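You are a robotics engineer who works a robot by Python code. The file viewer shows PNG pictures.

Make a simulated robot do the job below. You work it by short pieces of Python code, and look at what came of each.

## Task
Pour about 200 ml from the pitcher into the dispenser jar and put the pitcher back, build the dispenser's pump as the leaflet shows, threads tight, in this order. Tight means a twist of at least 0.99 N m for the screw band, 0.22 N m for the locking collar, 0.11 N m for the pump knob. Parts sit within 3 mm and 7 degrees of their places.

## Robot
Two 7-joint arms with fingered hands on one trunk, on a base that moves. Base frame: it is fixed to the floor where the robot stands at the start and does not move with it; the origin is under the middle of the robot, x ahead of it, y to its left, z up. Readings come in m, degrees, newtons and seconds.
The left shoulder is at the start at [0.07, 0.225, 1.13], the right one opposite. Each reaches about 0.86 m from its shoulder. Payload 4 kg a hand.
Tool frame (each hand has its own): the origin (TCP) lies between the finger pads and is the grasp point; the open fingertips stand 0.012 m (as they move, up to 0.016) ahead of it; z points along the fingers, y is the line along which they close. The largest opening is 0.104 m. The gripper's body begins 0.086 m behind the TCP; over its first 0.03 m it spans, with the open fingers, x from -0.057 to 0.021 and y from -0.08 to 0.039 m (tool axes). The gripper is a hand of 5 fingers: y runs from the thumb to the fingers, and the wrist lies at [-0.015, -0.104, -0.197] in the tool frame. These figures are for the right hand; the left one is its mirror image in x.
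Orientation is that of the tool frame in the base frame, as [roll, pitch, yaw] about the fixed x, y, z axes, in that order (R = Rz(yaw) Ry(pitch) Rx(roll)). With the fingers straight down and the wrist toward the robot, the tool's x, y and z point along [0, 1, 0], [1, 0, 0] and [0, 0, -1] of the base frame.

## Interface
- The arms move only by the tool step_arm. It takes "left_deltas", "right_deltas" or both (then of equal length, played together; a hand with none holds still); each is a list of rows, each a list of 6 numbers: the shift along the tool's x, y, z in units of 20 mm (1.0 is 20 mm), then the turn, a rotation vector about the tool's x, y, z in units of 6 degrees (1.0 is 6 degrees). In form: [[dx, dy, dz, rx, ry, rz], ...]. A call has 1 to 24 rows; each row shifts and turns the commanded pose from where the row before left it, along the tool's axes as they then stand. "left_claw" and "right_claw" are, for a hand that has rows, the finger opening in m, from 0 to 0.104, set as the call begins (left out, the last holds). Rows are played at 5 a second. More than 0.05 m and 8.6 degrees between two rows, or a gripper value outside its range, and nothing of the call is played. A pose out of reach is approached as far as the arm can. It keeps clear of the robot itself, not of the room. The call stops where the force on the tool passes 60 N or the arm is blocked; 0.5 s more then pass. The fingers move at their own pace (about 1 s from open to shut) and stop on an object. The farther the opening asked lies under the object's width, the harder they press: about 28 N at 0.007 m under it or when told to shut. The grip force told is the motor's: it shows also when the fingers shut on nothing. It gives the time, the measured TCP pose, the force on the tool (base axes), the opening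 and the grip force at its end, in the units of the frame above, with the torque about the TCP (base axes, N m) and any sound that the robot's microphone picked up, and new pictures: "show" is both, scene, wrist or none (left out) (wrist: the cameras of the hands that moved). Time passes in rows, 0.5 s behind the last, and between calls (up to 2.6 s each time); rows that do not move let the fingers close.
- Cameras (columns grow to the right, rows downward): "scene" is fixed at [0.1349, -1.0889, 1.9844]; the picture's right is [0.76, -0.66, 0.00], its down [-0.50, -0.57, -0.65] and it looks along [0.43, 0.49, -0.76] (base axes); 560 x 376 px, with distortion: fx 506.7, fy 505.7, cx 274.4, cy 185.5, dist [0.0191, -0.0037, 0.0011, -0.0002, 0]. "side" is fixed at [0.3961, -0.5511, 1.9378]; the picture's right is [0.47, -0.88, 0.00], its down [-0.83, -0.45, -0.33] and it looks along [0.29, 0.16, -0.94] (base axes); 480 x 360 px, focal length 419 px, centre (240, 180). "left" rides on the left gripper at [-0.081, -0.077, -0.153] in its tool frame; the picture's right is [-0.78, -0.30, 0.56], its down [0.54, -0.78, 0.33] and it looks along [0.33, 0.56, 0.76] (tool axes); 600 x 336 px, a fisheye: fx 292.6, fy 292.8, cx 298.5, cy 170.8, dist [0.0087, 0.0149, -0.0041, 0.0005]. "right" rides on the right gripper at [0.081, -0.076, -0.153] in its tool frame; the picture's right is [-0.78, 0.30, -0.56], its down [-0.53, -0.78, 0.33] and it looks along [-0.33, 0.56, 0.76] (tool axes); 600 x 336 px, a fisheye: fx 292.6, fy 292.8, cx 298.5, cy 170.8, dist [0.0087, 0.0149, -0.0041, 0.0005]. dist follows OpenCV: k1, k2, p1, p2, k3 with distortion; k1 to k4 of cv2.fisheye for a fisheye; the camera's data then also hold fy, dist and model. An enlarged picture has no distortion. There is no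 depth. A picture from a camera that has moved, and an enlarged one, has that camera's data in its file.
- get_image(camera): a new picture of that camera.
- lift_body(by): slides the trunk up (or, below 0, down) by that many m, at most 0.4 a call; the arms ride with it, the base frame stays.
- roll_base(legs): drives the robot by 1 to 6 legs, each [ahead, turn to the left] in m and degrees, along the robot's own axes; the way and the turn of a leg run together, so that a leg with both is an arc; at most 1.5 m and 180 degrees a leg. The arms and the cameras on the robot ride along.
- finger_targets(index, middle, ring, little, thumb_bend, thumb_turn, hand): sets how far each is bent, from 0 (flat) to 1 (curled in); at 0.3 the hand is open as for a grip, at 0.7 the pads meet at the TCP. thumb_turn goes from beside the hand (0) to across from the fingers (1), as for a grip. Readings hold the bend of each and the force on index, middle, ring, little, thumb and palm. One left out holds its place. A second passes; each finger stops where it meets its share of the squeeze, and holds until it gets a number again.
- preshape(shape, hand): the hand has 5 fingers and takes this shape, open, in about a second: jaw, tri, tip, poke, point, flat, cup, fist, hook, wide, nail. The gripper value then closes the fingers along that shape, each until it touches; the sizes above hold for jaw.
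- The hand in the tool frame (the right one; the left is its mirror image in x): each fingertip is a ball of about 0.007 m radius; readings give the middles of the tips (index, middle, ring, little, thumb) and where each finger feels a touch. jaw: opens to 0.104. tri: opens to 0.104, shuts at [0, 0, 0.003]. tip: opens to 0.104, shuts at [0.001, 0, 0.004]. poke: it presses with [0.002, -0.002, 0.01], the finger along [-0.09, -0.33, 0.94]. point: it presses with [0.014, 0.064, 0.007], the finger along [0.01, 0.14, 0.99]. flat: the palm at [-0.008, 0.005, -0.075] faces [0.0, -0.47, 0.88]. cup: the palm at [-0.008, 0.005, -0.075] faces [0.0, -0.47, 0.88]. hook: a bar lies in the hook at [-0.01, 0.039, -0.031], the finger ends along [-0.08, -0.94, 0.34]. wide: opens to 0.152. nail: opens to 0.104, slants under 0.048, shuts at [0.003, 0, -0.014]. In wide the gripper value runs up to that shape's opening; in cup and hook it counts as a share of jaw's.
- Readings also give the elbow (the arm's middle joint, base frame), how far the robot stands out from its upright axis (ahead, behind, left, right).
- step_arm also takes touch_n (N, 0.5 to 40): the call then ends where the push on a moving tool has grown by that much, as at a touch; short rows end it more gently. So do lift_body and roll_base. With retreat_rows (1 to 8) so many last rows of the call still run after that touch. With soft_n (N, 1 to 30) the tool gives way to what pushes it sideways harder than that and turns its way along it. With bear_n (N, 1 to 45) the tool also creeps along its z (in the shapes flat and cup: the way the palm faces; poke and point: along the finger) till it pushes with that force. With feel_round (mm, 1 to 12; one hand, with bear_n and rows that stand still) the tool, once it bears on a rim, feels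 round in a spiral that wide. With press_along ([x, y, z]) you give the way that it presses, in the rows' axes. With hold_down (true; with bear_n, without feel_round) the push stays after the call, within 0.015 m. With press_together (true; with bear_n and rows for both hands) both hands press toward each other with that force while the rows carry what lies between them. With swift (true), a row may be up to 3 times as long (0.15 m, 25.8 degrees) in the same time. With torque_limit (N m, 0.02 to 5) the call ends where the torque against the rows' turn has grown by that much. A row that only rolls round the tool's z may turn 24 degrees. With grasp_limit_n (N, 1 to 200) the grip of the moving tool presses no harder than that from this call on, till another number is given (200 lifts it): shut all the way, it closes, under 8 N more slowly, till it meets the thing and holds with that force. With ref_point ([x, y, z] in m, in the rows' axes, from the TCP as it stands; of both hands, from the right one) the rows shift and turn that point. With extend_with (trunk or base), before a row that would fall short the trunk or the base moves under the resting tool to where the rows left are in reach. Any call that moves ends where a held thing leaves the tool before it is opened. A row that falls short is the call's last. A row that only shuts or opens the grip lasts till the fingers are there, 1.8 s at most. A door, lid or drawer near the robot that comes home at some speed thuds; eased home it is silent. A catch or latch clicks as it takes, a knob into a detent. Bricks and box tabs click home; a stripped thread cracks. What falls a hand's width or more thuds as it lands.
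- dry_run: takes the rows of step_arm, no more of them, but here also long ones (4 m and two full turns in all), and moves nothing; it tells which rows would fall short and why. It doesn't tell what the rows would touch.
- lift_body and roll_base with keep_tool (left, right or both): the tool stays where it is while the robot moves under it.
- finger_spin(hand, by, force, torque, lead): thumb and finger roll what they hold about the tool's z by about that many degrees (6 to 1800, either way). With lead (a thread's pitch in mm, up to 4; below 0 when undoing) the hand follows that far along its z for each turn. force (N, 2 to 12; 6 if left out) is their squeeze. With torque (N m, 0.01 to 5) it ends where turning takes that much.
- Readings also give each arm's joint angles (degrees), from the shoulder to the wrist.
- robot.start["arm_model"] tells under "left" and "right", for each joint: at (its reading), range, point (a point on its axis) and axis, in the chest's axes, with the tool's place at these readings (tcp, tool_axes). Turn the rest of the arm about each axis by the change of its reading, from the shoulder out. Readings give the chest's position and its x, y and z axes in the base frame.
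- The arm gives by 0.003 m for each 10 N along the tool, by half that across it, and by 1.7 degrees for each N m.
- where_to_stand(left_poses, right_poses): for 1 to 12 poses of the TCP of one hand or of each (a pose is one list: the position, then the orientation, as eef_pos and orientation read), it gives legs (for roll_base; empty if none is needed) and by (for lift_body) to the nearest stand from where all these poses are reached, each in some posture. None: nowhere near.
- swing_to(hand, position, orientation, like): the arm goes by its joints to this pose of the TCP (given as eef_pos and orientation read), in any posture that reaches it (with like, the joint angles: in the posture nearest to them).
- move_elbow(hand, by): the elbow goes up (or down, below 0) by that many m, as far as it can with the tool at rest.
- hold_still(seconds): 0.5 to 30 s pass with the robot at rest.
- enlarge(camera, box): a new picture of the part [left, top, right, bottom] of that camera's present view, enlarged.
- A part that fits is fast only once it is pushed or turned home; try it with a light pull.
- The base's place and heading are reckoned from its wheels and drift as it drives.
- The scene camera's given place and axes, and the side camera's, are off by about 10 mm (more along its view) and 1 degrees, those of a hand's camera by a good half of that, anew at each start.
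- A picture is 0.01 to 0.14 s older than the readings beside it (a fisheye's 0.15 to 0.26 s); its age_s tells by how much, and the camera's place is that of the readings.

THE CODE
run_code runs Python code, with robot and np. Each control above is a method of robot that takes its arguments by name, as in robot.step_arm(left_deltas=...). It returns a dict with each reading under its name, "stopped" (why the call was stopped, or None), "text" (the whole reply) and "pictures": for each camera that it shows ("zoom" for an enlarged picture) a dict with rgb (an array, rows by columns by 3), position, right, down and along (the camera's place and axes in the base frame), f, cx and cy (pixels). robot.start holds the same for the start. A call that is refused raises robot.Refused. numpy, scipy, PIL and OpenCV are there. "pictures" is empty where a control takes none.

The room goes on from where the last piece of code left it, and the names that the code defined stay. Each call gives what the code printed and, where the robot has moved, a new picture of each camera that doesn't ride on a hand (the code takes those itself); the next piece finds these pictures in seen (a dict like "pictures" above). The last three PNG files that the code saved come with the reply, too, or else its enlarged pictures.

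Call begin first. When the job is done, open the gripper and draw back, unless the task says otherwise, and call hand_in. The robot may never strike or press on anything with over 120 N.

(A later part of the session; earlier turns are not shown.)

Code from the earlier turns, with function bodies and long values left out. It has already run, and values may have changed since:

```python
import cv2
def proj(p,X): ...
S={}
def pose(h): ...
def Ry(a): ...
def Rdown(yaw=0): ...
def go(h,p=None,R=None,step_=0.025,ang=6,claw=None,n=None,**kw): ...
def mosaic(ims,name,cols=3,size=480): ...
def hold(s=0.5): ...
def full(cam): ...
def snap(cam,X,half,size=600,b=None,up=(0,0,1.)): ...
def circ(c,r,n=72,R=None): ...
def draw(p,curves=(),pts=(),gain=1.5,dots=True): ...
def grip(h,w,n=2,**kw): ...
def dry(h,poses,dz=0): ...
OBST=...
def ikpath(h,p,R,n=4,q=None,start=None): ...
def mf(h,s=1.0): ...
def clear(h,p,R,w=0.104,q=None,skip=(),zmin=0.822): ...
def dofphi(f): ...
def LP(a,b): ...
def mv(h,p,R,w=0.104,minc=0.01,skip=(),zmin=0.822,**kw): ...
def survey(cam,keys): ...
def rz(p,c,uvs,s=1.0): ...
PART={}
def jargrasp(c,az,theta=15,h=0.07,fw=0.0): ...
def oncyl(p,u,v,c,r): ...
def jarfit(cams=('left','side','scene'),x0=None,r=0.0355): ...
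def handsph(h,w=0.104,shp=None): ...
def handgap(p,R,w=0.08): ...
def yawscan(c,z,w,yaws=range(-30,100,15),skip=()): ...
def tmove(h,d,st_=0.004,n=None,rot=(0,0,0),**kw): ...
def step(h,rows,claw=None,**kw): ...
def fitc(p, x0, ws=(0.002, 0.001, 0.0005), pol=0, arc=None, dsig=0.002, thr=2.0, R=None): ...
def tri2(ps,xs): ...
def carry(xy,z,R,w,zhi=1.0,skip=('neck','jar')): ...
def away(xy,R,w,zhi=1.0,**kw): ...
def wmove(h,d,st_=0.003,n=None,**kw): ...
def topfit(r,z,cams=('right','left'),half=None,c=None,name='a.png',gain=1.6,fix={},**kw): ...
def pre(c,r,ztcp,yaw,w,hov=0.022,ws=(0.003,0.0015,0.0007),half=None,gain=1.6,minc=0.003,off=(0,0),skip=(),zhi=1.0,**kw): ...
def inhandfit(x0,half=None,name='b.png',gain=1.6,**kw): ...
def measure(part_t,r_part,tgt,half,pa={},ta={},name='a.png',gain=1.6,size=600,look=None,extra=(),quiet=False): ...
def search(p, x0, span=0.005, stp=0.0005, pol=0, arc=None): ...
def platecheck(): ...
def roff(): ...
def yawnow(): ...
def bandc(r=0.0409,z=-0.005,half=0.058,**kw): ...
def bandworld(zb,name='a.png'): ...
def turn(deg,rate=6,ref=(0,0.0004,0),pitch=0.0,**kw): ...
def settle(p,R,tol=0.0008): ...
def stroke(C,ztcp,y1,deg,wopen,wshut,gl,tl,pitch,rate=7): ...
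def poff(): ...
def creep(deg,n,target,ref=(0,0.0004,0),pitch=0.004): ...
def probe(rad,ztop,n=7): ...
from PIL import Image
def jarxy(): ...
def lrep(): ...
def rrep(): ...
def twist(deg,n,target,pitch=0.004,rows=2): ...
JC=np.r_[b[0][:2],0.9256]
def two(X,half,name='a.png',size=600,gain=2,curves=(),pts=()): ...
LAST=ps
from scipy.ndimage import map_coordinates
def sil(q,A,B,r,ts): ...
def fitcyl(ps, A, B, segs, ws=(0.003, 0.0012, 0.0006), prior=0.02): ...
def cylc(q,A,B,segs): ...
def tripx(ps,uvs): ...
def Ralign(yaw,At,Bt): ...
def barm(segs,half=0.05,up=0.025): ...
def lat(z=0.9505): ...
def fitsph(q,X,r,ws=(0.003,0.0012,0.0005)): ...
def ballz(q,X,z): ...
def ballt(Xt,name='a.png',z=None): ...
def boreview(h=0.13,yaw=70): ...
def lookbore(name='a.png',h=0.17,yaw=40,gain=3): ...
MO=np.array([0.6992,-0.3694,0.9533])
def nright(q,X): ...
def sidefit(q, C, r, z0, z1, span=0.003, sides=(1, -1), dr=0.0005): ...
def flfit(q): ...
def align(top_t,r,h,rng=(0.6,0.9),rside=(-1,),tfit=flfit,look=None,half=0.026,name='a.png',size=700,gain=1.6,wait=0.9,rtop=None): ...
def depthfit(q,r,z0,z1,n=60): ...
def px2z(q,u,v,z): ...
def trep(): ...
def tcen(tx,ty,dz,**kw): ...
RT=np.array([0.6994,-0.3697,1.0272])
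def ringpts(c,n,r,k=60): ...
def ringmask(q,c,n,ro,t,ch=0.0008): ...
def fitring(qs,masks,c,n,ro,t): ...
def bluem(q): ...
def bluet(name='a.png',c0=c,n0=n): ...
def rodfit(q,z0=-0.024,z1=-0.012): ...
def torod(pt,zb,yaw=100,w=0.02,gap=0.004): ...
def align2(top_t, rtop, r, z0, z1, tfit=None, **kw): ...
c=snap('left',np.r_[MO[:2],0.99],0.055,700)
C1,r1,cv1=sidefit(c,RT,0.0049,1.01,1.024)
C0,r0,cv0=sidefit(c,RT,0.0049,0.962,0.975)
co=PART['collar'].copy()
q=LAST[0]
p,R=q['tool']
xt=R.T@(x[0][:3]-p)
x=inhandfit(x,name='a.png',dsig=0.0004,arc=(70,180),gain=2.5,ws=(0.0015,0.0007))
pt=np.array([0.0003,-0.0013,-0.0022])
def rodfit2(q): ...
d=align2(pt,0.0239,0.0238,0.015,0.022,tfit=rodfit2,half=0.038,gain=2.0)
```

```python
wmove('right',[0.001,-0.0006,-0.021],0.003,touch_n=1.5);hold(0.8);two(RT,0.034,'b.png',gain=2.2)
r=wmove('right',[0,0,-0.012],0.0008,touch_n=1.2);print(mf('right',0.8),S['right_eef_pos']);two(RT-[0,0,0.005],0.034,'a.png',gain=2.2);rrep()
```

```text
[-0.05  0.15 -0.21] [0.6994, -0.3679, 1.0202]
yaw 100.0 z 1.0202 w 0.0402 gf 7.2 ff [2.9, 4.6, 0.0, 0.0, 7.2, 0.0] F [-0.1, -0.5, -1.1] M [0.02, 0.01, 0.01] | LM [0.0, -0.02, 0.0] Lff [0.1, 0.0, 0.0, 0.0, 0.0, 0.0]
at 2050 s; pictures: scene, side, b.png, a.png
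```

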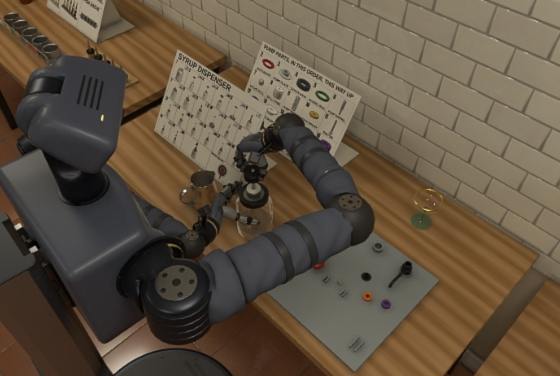

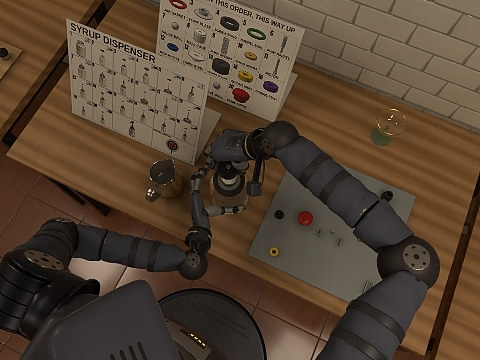

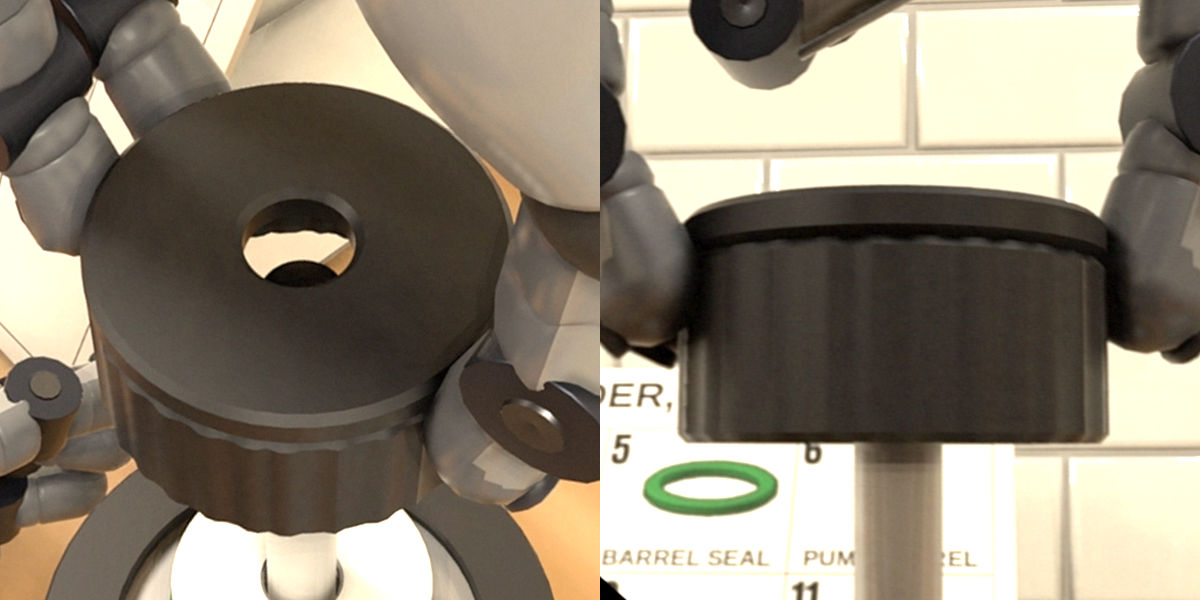

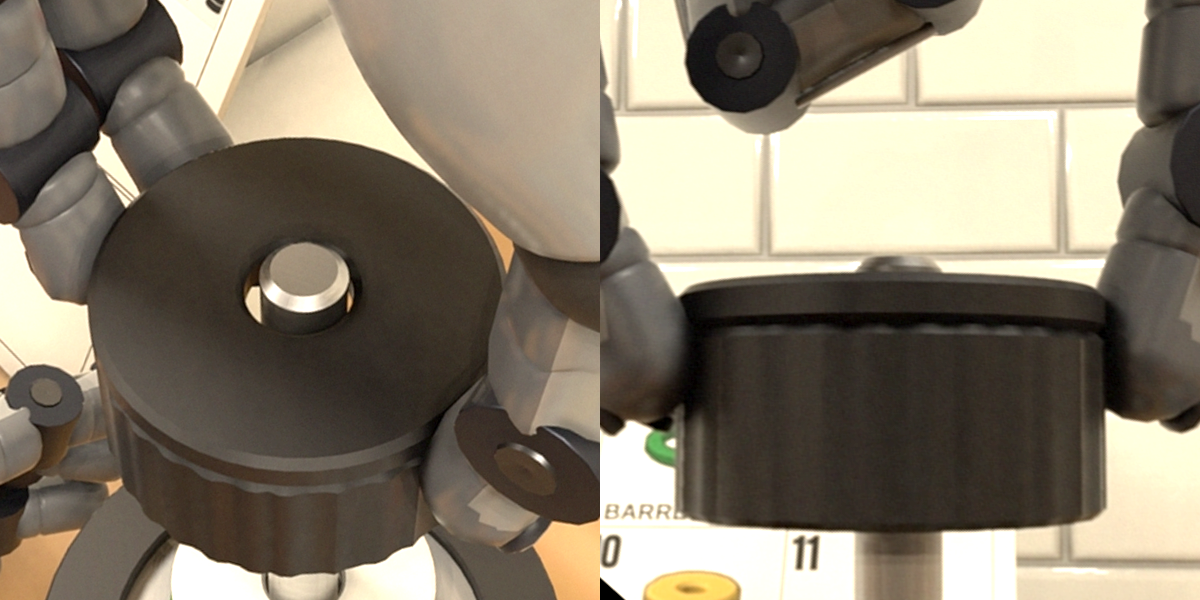

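```python
wmove('right',[0,0,-0.012],0.002,touch_n=1.5)
wmove('left',[0,0,-0.045],0.008,touch_n=3);hold(0.6)
p,Rl=full('left')['tool'];e=Rl.T@(np.r_[JC[:2],p[2]]-p);print('jar in left tool',e,p)
fw=Rl[:,2].copy();fw[2]=0;fw/=np.linalg.norm(fw);wmove('left',fw*(e[2]-0.0075)+Rl[:,1]*(e[1]+0.001),0.002);hold(0.5)
grip('left',0.085,4,grasp_limit_n=6);lrep();grip('left',0.085,3,grasp_limit_n=14);hold(0.8);lrep();rrep()
c=snap('left',np.r_[MO[:2],0.965],0.04,700);p,R=pose('right');A=p+R@pt
Cb,rb,cvb=sidefit(c,MO,0.019,0.9355,0.943);Cc,rc,cvc=sidefit(c,A,0.024,A[2]-0.022,A[2]-0.016);print(Cb,rb,Cc,rc,A)
Image.fromarray(draw(c,[cvb,cvc],gain=1.8)).save('a.png')
```

```text
jar in left tool [-0.0033 -0.0009  0.0126] [ 0.6889 -0.3637  0.8545]
L w 0.1037 gf 6.1 ff [4.5, 0.0, 0.7, 0.1, 7.9, 0.0] F [-2.6, 0.1, 0.0] M [0.05, -0.08, 0.04] 
   tips [[-0.0061, 0.0591, 0.0032], [0.011, 0.0569, 0.0044], [0.028, 0.0542, 0.0005], [0.0429, 0.053, -0.0176], [0.0012, -0.0599, 0.0008]] {'left_touch': [[-0.0071, 0.0491, -0.0115], None, [0.027, 0.0492, 0.0016], None, [-0.0023, -0.0459, -0.0184]]}
L w 0.0985 gf 14.5 ff [8.3, 1.8, 1.7, 0.1, 15.0, 0.0] F [-2.9, -2.2, 0.0] M [0.06, -0.06, 0.06] 
   tips [[-0.0062, 0.0582, 0.0029], [0.0109, 0.0553, 0.0048], [0.0282, 0.0557, 0.0008], [0.0429, 0.053, -0.0176], [0.001, -0.0572, 0.0013]] {'left_touch': [[-0.0076, 0.0502, -0.0115], [0.0114, 0.0516, 0.0052], [0.0277, 0.0498, 0.0006], None, [-0.0009, -0.0459, -0.0174]]}
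yaw 100.0 z 1.0090 w 0.0401 gf 7.3 ff [3.0, 4.3, 0.0, 0.0, 7.2, 0.1] F [-0.2, -0.2, -0.2] M [0.03, -0.05, -0.01] | LM [0.06, -0.06, 0.06] Lff [8.3, 1.8, 1.7, 0.1, 15.0, 0.0]
[ 0.6991 -0.3689] 0.018949999999999998 [ 0.6986 -0.3687] 0.0238 [ 0.6986 -0.3686  1.0112]
at 2059 s; pictures: scene, side, a.png
```

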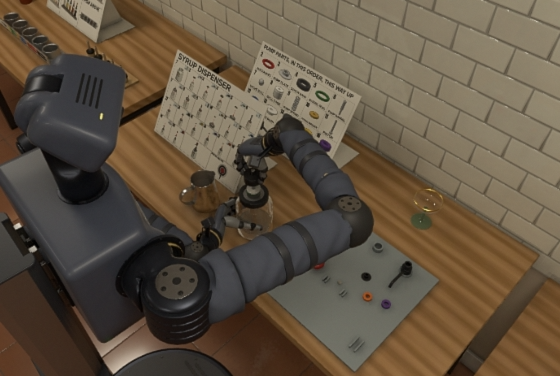

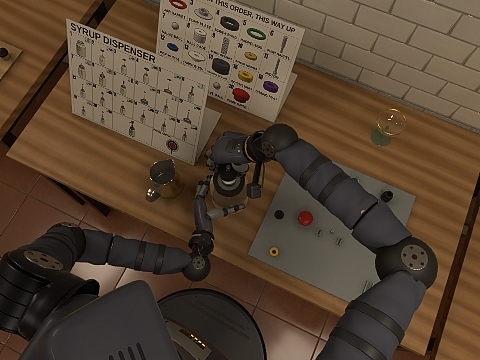

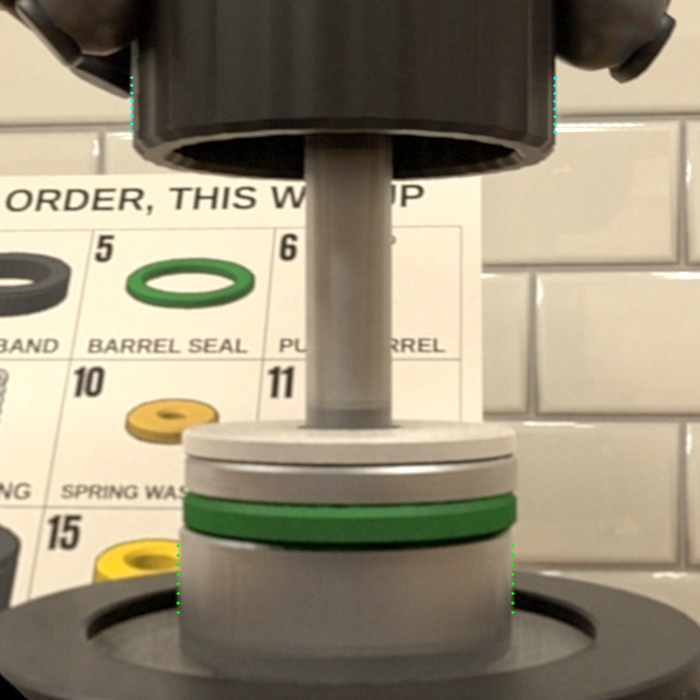

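```python
grip('left',0.122,3);wmove('left',-fw*0.003,0.0015);hold(0.5)
grip('left',0.085,4,grasp_limit_n=6);grip('left',0.085,3,grasp_limit_n=14);hold(0.8);lrep()
r=wmove('right',[0,0,-0.026],0.002,touch_n=1.5);hold(0.9);rrep()
def colm(name='a.png'):
    b=full('right');p,R=b['tool'];A=p+R@pt;q=snap('right',A-[0,0,0.012],0.055,700,b);c=snap('left',np.r_[MO[:2],0.955],0.034,700)
    xb=fitc(q,search(q,np.r_[JC[:2],0.9335,0.0409],0.004,arc=(0,110)),ws=(0.0012,0.0006),dsig=0.0003,arc=(0,110));xc=fitc(q,np.r_[A,0.0239],ws=(0.0015,0.0006),dsig=0.0003,arc=(70,180))
    Cb,rb,cvb=sidefit(c,MO,0.019,0.9345,0.9385);Cc,rc,cvc=sidefit(c,A,0.024,A[2]-0.022,A[2]-0.017)
    print('band',xb,'collar',xc,'collar-band mm',((xc[0]-xb[0])[:3]*1e3).round(1),'| left: collar-boss %.2f'%((Cc-Cb)@nright(c,MO)[:2]*1e3),rb,rc)
    mosaic([draw(q,[circ(xb[0][:3],0.0409),circ(xc[0][:3],0.0239)],gain=2.2),draw(c,[cvb,cvc],gain=1.8)],name,2,700);return xb[0],xc[0]
xb,xc=colm()
```

```text
L w 0.0982 gf 13.8 ff [8.2, 2.1, 2.3, 0.1, 15.0, 0.0] F [-3.5, -1.4, 0.4] M [0.06, 0.01, -0.07] 
   tips [[-0.006, 0.0573, 0.0028], [0.0109, 0.0564, 0.0045], [0.0267, 0.0548, 0.0003], [0.0421, 0.0531, -0.0174], [-0.0002, -0.0577, 0.0017]] {'left_touch': [[-0.0068, 0.0498, -0.0071], [0.0109, 0.0501, 0.0052], [0.0261, 0.0491, 0.0006], None, [-0.0013, -0.0459, -0.0156]]}
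yaw 100.0 z 0.9826 w 0.0407 gf 6.7 ff [2.9, 4.5, 0.1, 0.0, 7.1, 0.1] F [0.1, 0.1, -0.3] M [-0.01, -0.01, 0.02] | LM [0.03, -0.02, -0.03] Lff [4.7, 0.2, 0.4, 0.1, 6.8, 0.0]
band (array([ 0.7009, -0.3682,  0.9336,  0.0409]), 0.15, 34) collar (array([ 0.6993, -0.3687,  0.9848,  0.0239]), 0.1, 46) collar-band mm [-1.6 -0.5 51.2] | left: collar-boss -0.21 0.019 0.02385
at 2070 s; pictures: scene, side, a.png
```

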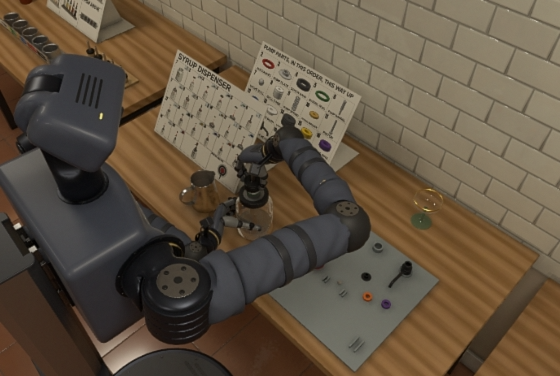

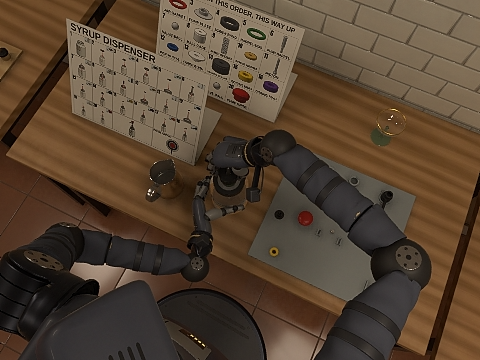

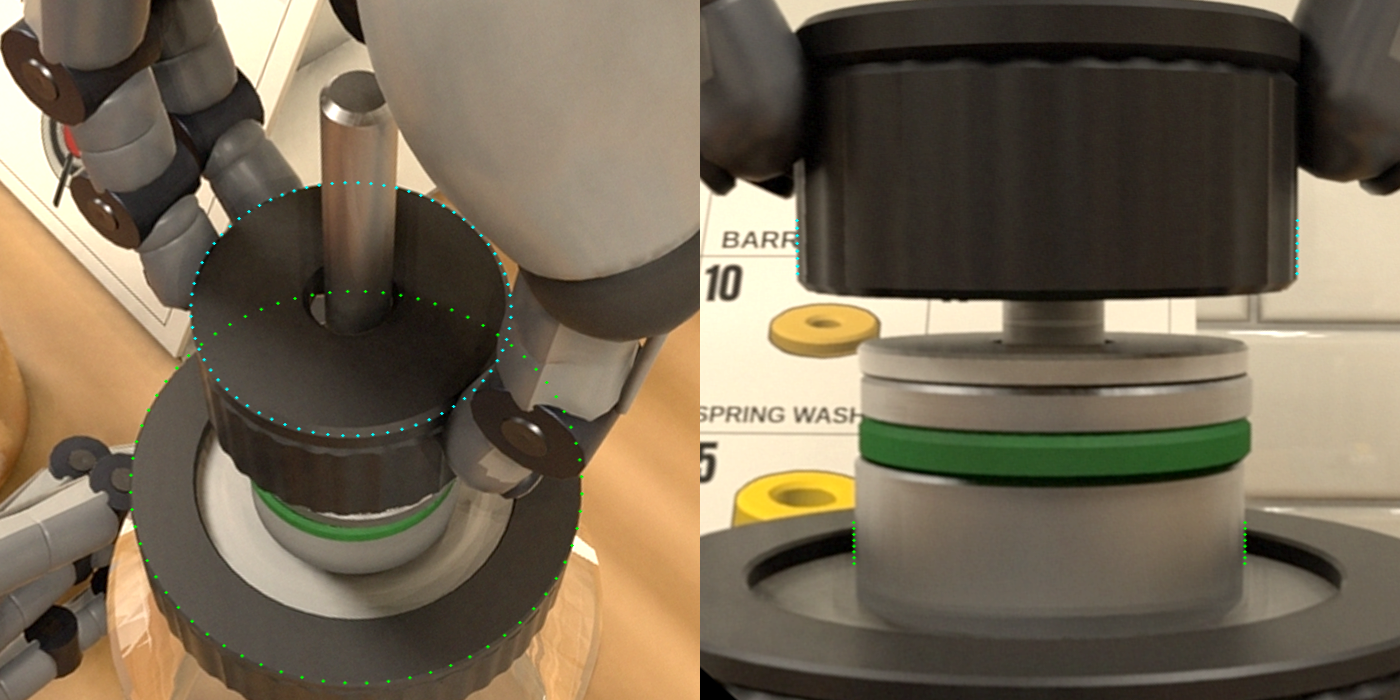

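```python
wmove('right',[0.0011,-0.0003,-0.002],n=2);hold(0.6)
r=wmove('right',[0,0,-0.0165],0.0007,touch_n=1.5);print(mf('right',0.8),S['right_eef_pos']);rrep();xb,xc=colm()
```

```text
STOP: stopped in row 22 (right hand): the force on the tool changed by as much as was asked
[0.51 0.14 0.68] [0.7003, -0.3678, 0.9659]
yaw 100.0 z 0.9659 w 0.0352 gf 6.7 ff [2.5, 3.5, 0.0, 0.0, 5.3, 0.1] F [-0.2, -0.3, 0.6] M [0.02, 0.01, -0.04] | LM [0.02, 0.0, -0.11] Lff [3.4, 0.3, 0.6, 0.0, 5.5, 0.1]
band (array([ 0.7011, -0.3674,  0.9336,  0.0409]), 0.09, 39) collar (array([ 0.7001, -0.3684,  0.9683,  0.0239]), 0.09, 34) collar-band mm [-1.  -1.  34.8] | left: collar-boss 0.02 0.018949999999999998 0.0239
at 2077 s; pictures: scene, side, a.png
```

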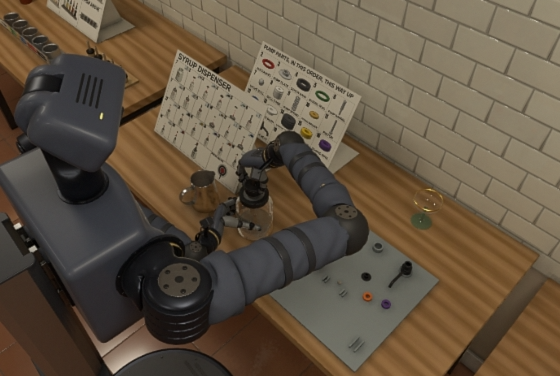

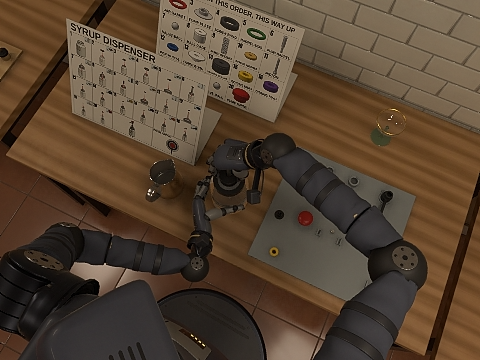

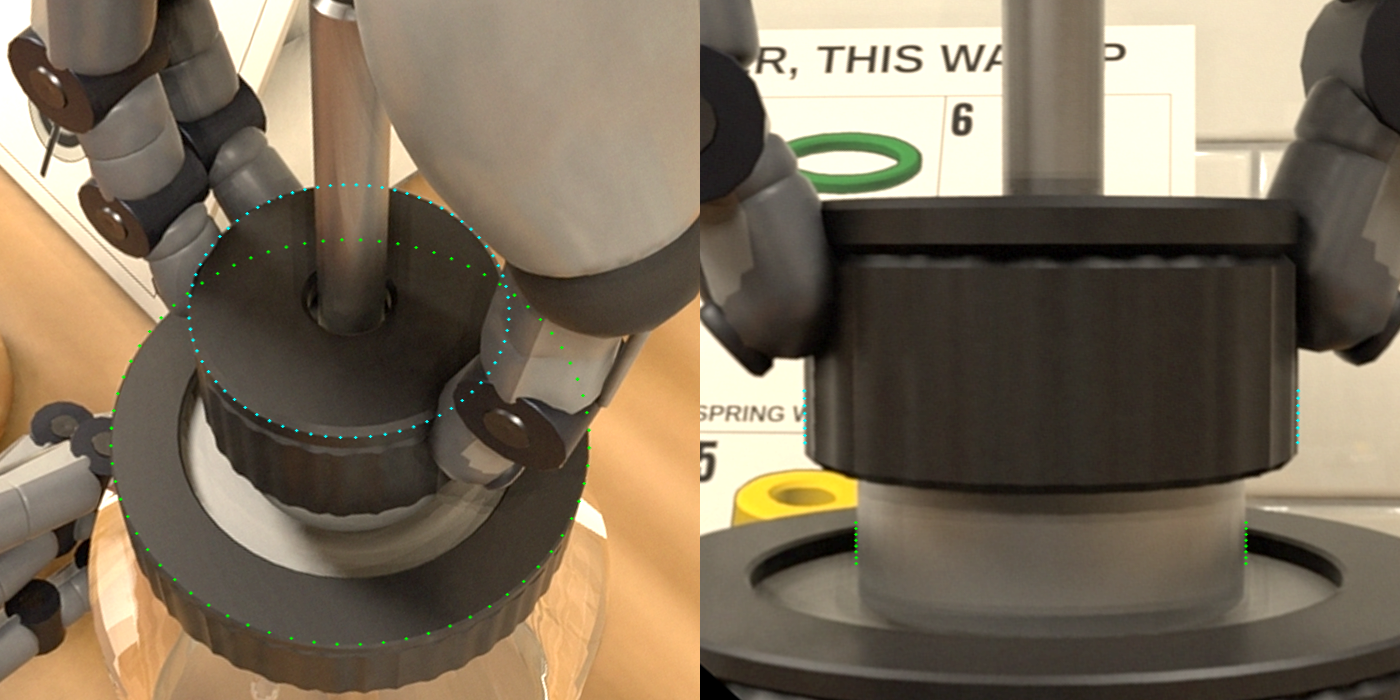

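```python
hold(0.5);rrep();print(S.get('right_touch'),S['right_fingertips'])
for i in range(2):
    r=turn(25,5,ref=(0.0003,-0.0013,0),bear_n=2,torque_limit=0.2);rrep()
    if r['stopped']: break
hold(0.8);xb,xc=colm();print(S.get('right_touch'))
```

```text
yaw 100.0 z 0.9659 w 0.0352 gf 7.2 ff [2.4, 3.5, 0.0, 0.0, 5.3, 0.0] F [0.0, 0.4, 0.6] M [0.04, 0.0, -0.04] | LM [0.02, -0.07, -0.05] Lff [3.4, 0.1, 0.6, 0.0, 5.5, 0.0]
[[0.0084, 0.0217, 0.0049], [-0.0055, 0.0218, 0.0093], None, None, [0.0012, -0.0243, 0.0034]] [[0.0089, 0.0241, 0.0039], [-0.0084, 0.0248, 0.0041], [-0.0266, -0.0037, -0.0661], [-0.0369, -0.006, -0.0709], [0.0009, -0.0264, 0.0029]]
turned 25.1 sank 0.2 [0.7004, -0.3678, 0.9657] F [-0.3, 0.1, 2.3] M [0.03, -0.05, 0.06] LM [0.01, -0.03, -0.03] ff [2.4, 3.9, 0.0, 0.0, 5.8, 0.0]
yaw 74.9 z 0.9657 w 0.0344 gf 6.8 ff [2.4, 3.9, 0.0, 0.0, 5.8, 0.0] F [-0.3, 0.1, 2.3] M [0.03, -0.05, 0.06] | LM [0.01, -0.03, -0.03] Lff [3.4, 0.3, 0.5, 0.1, 5.4, 0.1]
turned 25.1 sank -0.1 [0.7022, -0.3678, 0.9658] F [-0.5, 1.6, 2.4] M [0.05, -0.06, 0.03] LM [0.01, -0.01, -0.05] ff [2.6, 3.6, 0.0, 0.0, 5.9, 0.0]
yaw 49.8 z 0.9658 w 0.0344 gf 7.1 ff [2.6, 3.6, 0.0, 0.0, 5.9, 0.0] F [-0.5, 1.6, 2.4] M [0.05, -0.06, 0.03] | LM [0.01, -0.01, -0.05] Lff [3.3, 0.2, 0.6, 0.0, 5.1, 0.0]
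band (array([ 0.7021, -0.3676,  0.9335,  0.0409]), 0.09, 46) collar (array([ 0.7016, -0.368 ,  0.9679,  0.0239]), 0.1, 35) collar-band mm [-0.5 -0.4 34.4] | left: collar-boss 0.02 0.01885 0.024
[[0.008, 0.0227, 0.0037], [-0.0063, 0.0236, 0.0103], None, None, [0.001, -0.0236, 0.0034]]
at 2081 s; pictures: scene, side, a.png
```

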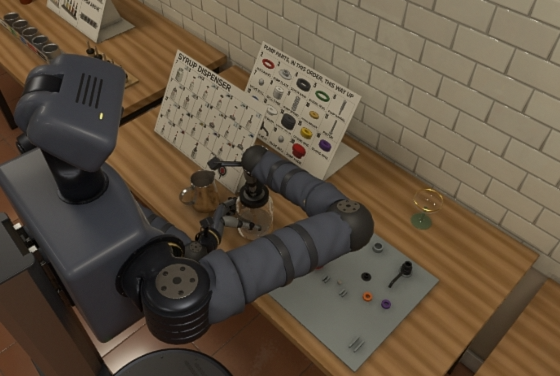

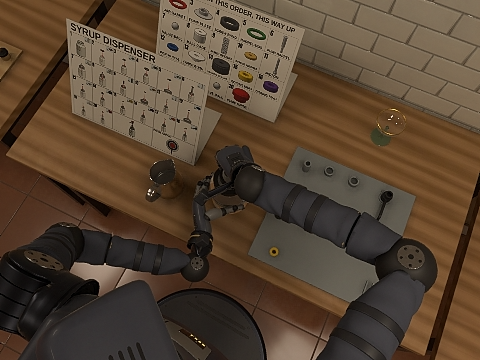

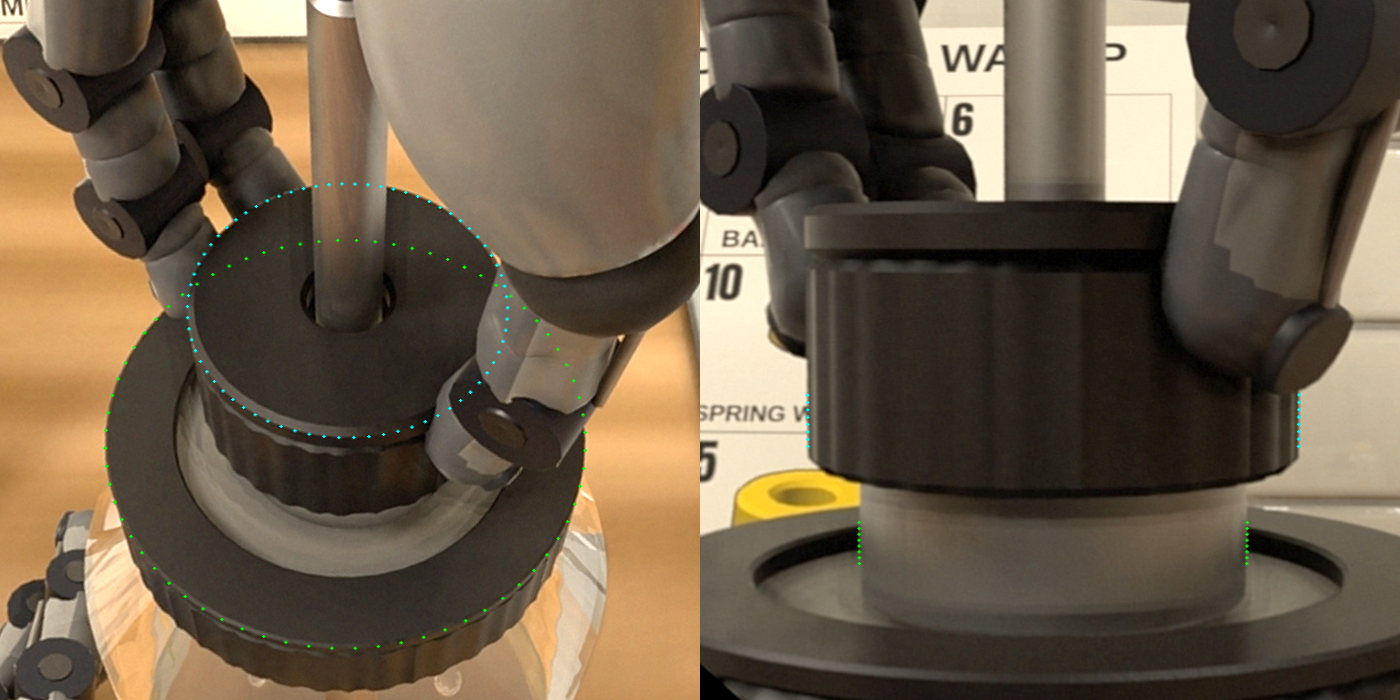

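```python
r=turn(55,6,ref=(0.0003,-0.0013,0),bear_n=2,torque_limit=0.2);rrep()
grip('right',0.064,2);hold(0.7)
def colz(name='a.png',z0=None):
    global CC
    c=snap('left',np.r_[CC[:2],0.952],0.034,700);q=snap('right',CC[:3]-[0,0,0.012],0.055,700)
    xc=fitc(q,search(q,np.r_[CC[:3],0.0239],0.002,arc=(60,180)),ws=(0.001,0.0005),dsig=0.0003,arc=(70,180));Cc,rc,cvc=sidefit(c,xc[0],0.024,CC[2]-0.022,CC[2]-0.016)
    # lower front edge of the collar in the side picture
    v=(c['position']-xc[0][:3])[:2];a0=np.arctan2(v[1],v[0]);zs=np.arange(CC[2]-0.028,CC[2]-0.021,0.00005);im=cv2.GaussianBlur(np.sqrt(c['rgb'].astype(np.float32).mean(2)+4),(0,0),1.2);zz=[]
    for a in np.radians([-40,-20,0,20,40]):
        g=0
        for da in np.radians(np.linspace(-5,5,5)):
            uv=proj(c,np.c_[np.full(len(zs),Cc[0]+0.0232*np.cos(a0+a+da)),np.full(len(zs),Cc[1]+0.0232*np.sin(a0+a+da)),zs]);g=g-np.gradient(map_coordinates(im,[uv[:,1],uv[:,0]],order=1))
        zz.append(zs[np.argmax(g)])
    zb=np.median(zz);print('collar xy',xc[0][:2].round(4),xc[1:],'left y',Cc.round(4),'bottom z %.4f'%zb,((np.array(zz)-zb)*1e3).round(1))
    CC=np.r_[xc[0][:2],zb+0.0243]
    if name: mosaic([draw(q,[circ(xc[0][:3],0.0239)],gain=2.2),draw(c,[cvc,circ(np.r_[Cc,zb],0.0232)],gain=1.8)],name,2,700)
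    return zb
CC=np.array([0.7016,-0.368,0.9675]);colz();lrep()
```

```text
turned 55.2 sank -0.4 [0.7025, -0.3696, 0.9662] F [0.2, 1.6, 2.2] M [0.02, -0.02, 0.05] LM [0.02, 0.01, -0.07] ff [3.1, 4.5, 0.0, 0.0, 6.2, 0.1]
yaw -5.3 z 0.9662 w 0.0364 gf 7.8 ff [3.1, 4.5, 0.0, 0.0, 6.2, 0.1] F [0.2, 1.6, 2.2] M [0.02, -0.02, 0.05] | LM [0.02, 0.01, -0.07] Lff [2.9, 0.0, 0.2, 0.0, 5.2, 0.0]
collar xy [ 0.7011 -0.3686] (0.03, 59) left y [ 0.7013 -0.3697] bottom z 0.9440 [ 0. -0. -0.  0.  0.]
L w 0.1033 gf 5.1 ff [5.4, 0.0, 0.1, 0.0, 4.5, 0.1] F [-0.2, 1.2, 0.4] M [0.05, 0.02, 0.01] 
   tips [[-0.0063, 0.0566, 0.003], [0.0111, 0.0566, 0.0049], [0.0265, 0.0534, 0.0005], [0.0421, 0.0531, -0.0174], [0.0003, -0.0583, 0.0019]] {'left_touch': [[-0.0076, 0.046, -0.01], None, None, None, [0.0003, -0.0526, 0.0011]]}
at 2086 s; pictures: scene, side, a.png
```

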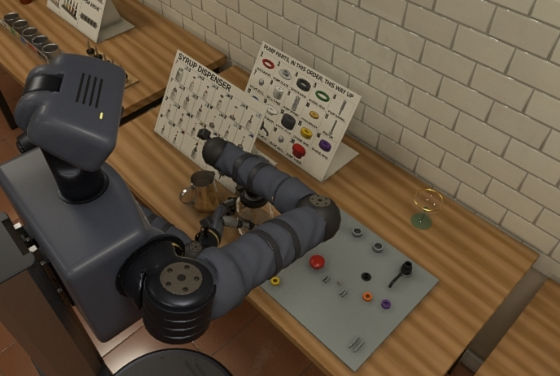

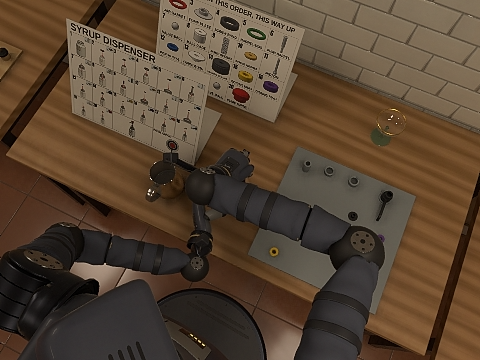

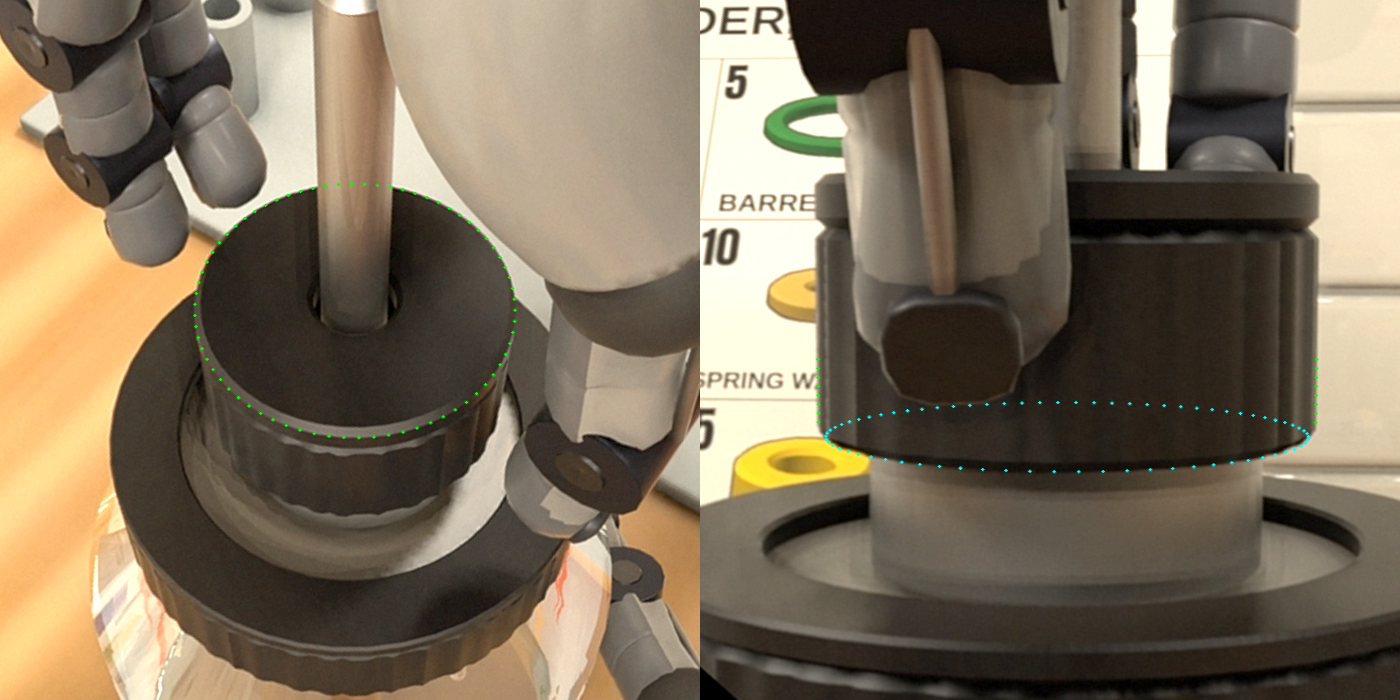

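```python
CREF=np.array([0.0003,-0.0013,0])
def cstroke(deg=105,y1=100,gl=7,tl=0.18,pitch=0.003,zmin=0.9615):
    R1=Rdown(y1);z=max(CC[2]-0.0035,zmin);settle(np.r_[CC[:2],z]-R1@CREF,R1)
    grip('right',0.030,4,grasp_limit_n=gl);f=mf('right',0.5);print('gripped',S['right_gripper_width'],f,S['right_finger forces'],'z',S['right_eef_pos'][2])
    assert np.linalg.norm(f)<4 and sum(S['right_finger forces'])>5
    r=turn(deg,7,ref=CREF,pitch=pitch,torque_limit=tl);w=S['right_gripper_width'];ok=not r['stopped'] and sum(S['right_finger forces'])>5 and np.linalg.norm(S['right_wrist_force'])<6
    if ok: grip('right',0.064,2);hold(0.6)
    return ok
for i in range(2):
    ok=cstroke()
    if not ok: break
    CC[2]-=0.0008;colz()
```

```text
gripped 0.0403 [ 0.13 -1.17  0.11] [2.9, 3.1, 0.1, 0.0, 6.9, 0.1] z 0.9654
turned 105.0 sank 2.0 [0.7036, -0.3692, 0.9634] F [0.1, -1.3, 0.6] M [-0.03, 0.02, 0.02] LM [-0.04, -0.01, 0.01] ff [3.2, 4.1, 0.1, 0.0, 6.5, 0.1]
collar xy [ 0.7013 -0.3682] (0.03, 57) left y [ 0.7014 -0.3688] bottom z 0.9427 [ 0.  -0.1 -0.1  0.   0. ]
gripped 0.0408 [-0.2  -0.11 -0.12] [3.3, 3.1, 0.0, 0.0, 6.5, 0.0] z 0.9627
turned 105.2 sank 0.9 [0.7026, -0.3686, 0.9618] F [3.2, 2.0, -0.5] M [0.03, -0.05, 0.03] LM [-0.07, 0.01, -0.09] ff [4.3, 4.0, 0.0, 0.0, 5.8, 0.0]
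collar xy [ 0.7021 -0.368 ] (0.03, 55) left y [ 0.7025 -0.3704] bottom z 0.9429 [ 0.  -0.1 -0.1  0.   0. ]
at 2112 s; pictures: scene, side, a.png
```

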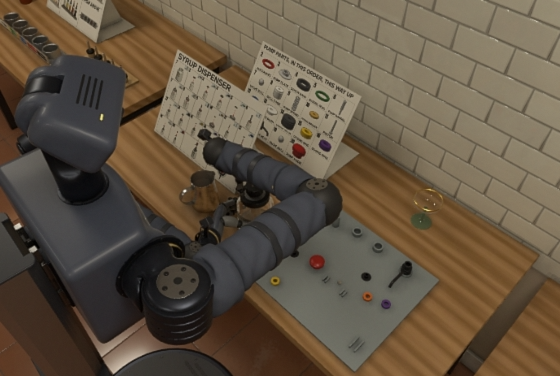

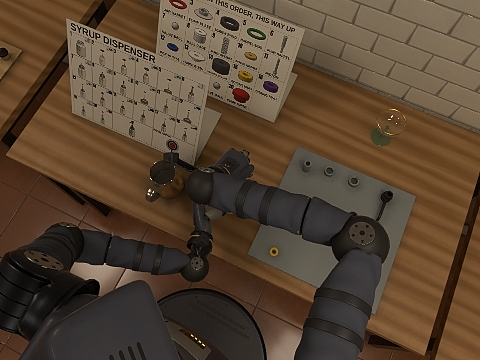

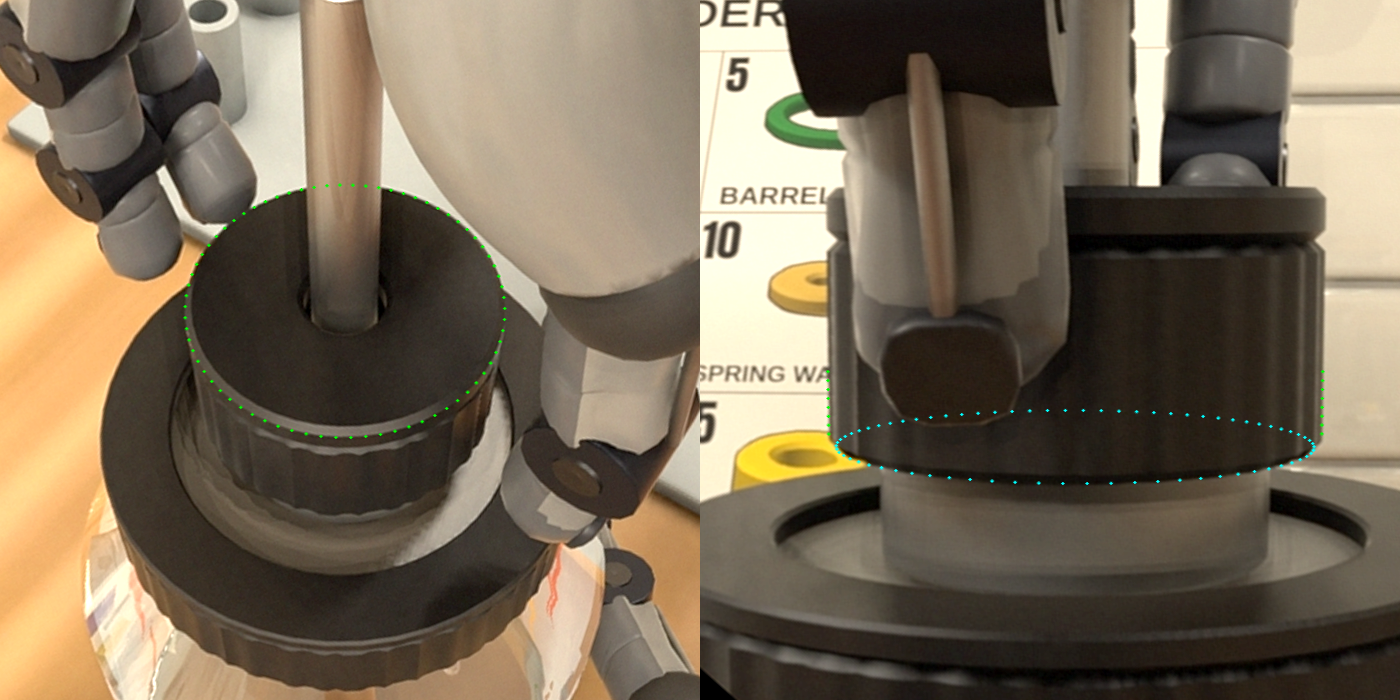

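```python
PH=16;TREF=np.array([0.0,-0.0013,0.0035])
def Rt(yaw): return Rdown(yaw)@Ry(PH)
print(Rt(0).T@[0,0,1])
def cpose(yaw,z): R=Rt(yaw);return np.r_[CC[:2],z]-R@TREF,R
poses=[cpose(y,0.951) for y in (0,25,50,75,95)]
print(dry('right',poses)[:300].split('\n')[0])
for (p,R) in poses: print(handgap(p,R,0.064),clear('right',p,R,0.064,skip=('neck','rod')),ikpath('right',p,R,3)[0].round(0))
```

```text
[ 0.2756  0.     -0.9613]
every row is in reach
0.065 (0.041, 'jar') [  79.   10. -104.  103.   35.  -72.  113.]
0.065 (0.041, 'jar') [  82.   16. -105.  101.   43.  -49.   86.]
0.069 (0.041, 'jar') [  83.   17. -104.   93.   73.  -35.   39.]
0.072 (0.041, 'jar') [  86.   12. -108.   79.  118.  -37.  -19.]
0.068 (0.041, 'jar') [  80.    6. -100.   65.  124.  -57.  -45.]
at 2112 s; pictures: scene, side
```

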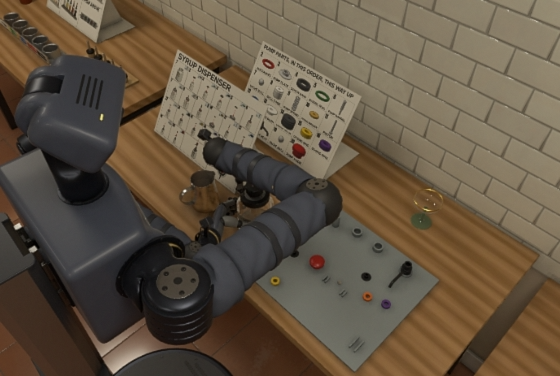

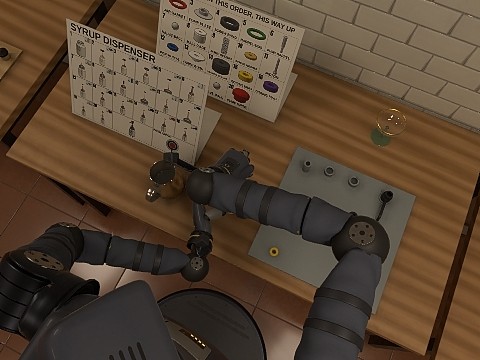

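```python
grip('left',0.085,3,grasp_limit_n=14);hold(1.0);lrep()
def colz(name='a.png'):
    global CC
    c=snap('left',np.r_[CC[:2],0.948],0.045,760);q=snap('right',CC[:3]-[0,0,0.012],0.055,700)
    xc=fitc(q,search(q,np.r_[CC[:3],0.0239],0.003,arc=(30,180)),ws=(0.001,0.0005),dsig=0.0003,arc=(40,180));Cc,rc,cvc=sidefit(c,xc[0],0.024,CC[2]-0.022,CC[2]-0.018)
    v=(c['position']-xc[0][:3])[:2];a0=np.arctan2(v[1],v[0]);im=cv2.GaussianBlur(np.sqrt(c['rgb'].astype(np.float32).mean(2)+4),(0,0),1.2)
    def edge(r,zs,sg,angs,C):
        zz=[]
        for a in np.radians(angs):
            g=0
            for da in np.radians(np.linspace(-4,4,5)):
                uv=proj(c,np.c_[np.full(len(zs),C[0]+r*np.cos(a0+a+da)),np.full(len(zs),C[1]+r*np.sin(a0+a+da)),zs]);g=g+sg*np.gradient(map_coordinates(im,[uv[:,1],uv[:,0]],order=1))
            zz.append(zs[np.argmax(g)])
        return np.median(zz),np.ptp(zz)
    zb,e1=edge(0.0232,np.arange(CC[2]-0.027,CC[2]-0.0215,0.00005),-1,[-40,-20,0,20,40],Cc)
    zr,e2=edge(0.0289,np.arange(0.9315,0.9352,0.00005),1,[-30,-15,0,15,30],Cc+[0.0005,0.0003])
    h=zb-zr;print('collar xy',xc[0][:2].round(4),xc[1:],'left',Cc.round(4),'bottom %.4f band %.4f above band %.2f mm'%(zb,zr,h*1e3),round(e1*1e3,1),round(e2*1e3,1))
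    CC=np.r_[xc[0][:2],zb+0.0243]
    if name: mosaic([draw(q,[circ(xc[0][:3],0.0239)],gain=2.2),draw(c,[cvc,circ(np.r_[Cc,zb],0.0232),circ(np.r_[Cc+[0.0005,0.0003],zr],0.0289)],gain=1.8)],name,2,760)
    return h
CC[2]=0.9667;p,R=cpose(0,0.961);go('right',p,R,0.005,4);p,R=cpose(95,CC[2]-0.0095);settle(p,R);colz('b.png')
p,R=cpose(95,CC[2]-0.0095);settle(p,R);grip('right',0.030,4,grasp_limit_n=7);print(mf('right',0.7));rrep();print(S.get('right_touch'))
ps=[snap('right',np.r_[CC[:2],0.985],0.06,700),snap('left',np.r_[CC[:2],0.98],0.06,700)];mosaic([draw(q,gain=2) for q in ps],'a.png',2,700)
```

```text
L w 0.0976 gf 14.0 ff [11.5, 2.7, 0.9, 0.0, 14.2, 0.0] F [-1.9, 0.5, -0.2] M [-0.06, 0.02, 0.03] 
   tips [[-0.006, 0.0562, 0.0037], [0.0116, 0.0545, 0.0051], [0.0271, 0.052, 0.0017], [0.043, 0.0503, -0.0157], [0.0002, -0.0572, 0.0019]] {'left_touch': [[-0.0073, 0.0451, -0.0094], [0.0113, 0.0483, 0.0047], [0.0269, 0.0472, 0.0036], None, [-0.0007, -0.0489, -0.0051]]}
collar xy [ 0.7038 -0.3701] (0.05, 43) left [ 0.7038 -0.3705] bottom 0.9423 band 0.9338 above band 8.45 mm 0.0 0.1
[ 0.26  0.55 -0.15]
yaw 95.4 z 0.9605 w 0.0405 gf 7.2 ff [3.1, 3.8, 0.0, 0.0, 6.7, 0.0] F [0.4, 0.8, 0.4] M [-0.02, -0.01, 0.01] | LM [0.0, 0.01, -0.01] Lff [6.4, 3.7, 1.3, 0.1, 12.3, 0.0]
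[[0.0061, 0.0221, 0.0028], [-0.0065, 0.0215, 0.0048], None, None, [-0.0008, -0.0244, 0.0026]]
at 2125 s; pictures: scene, side, b.png, a.png
```

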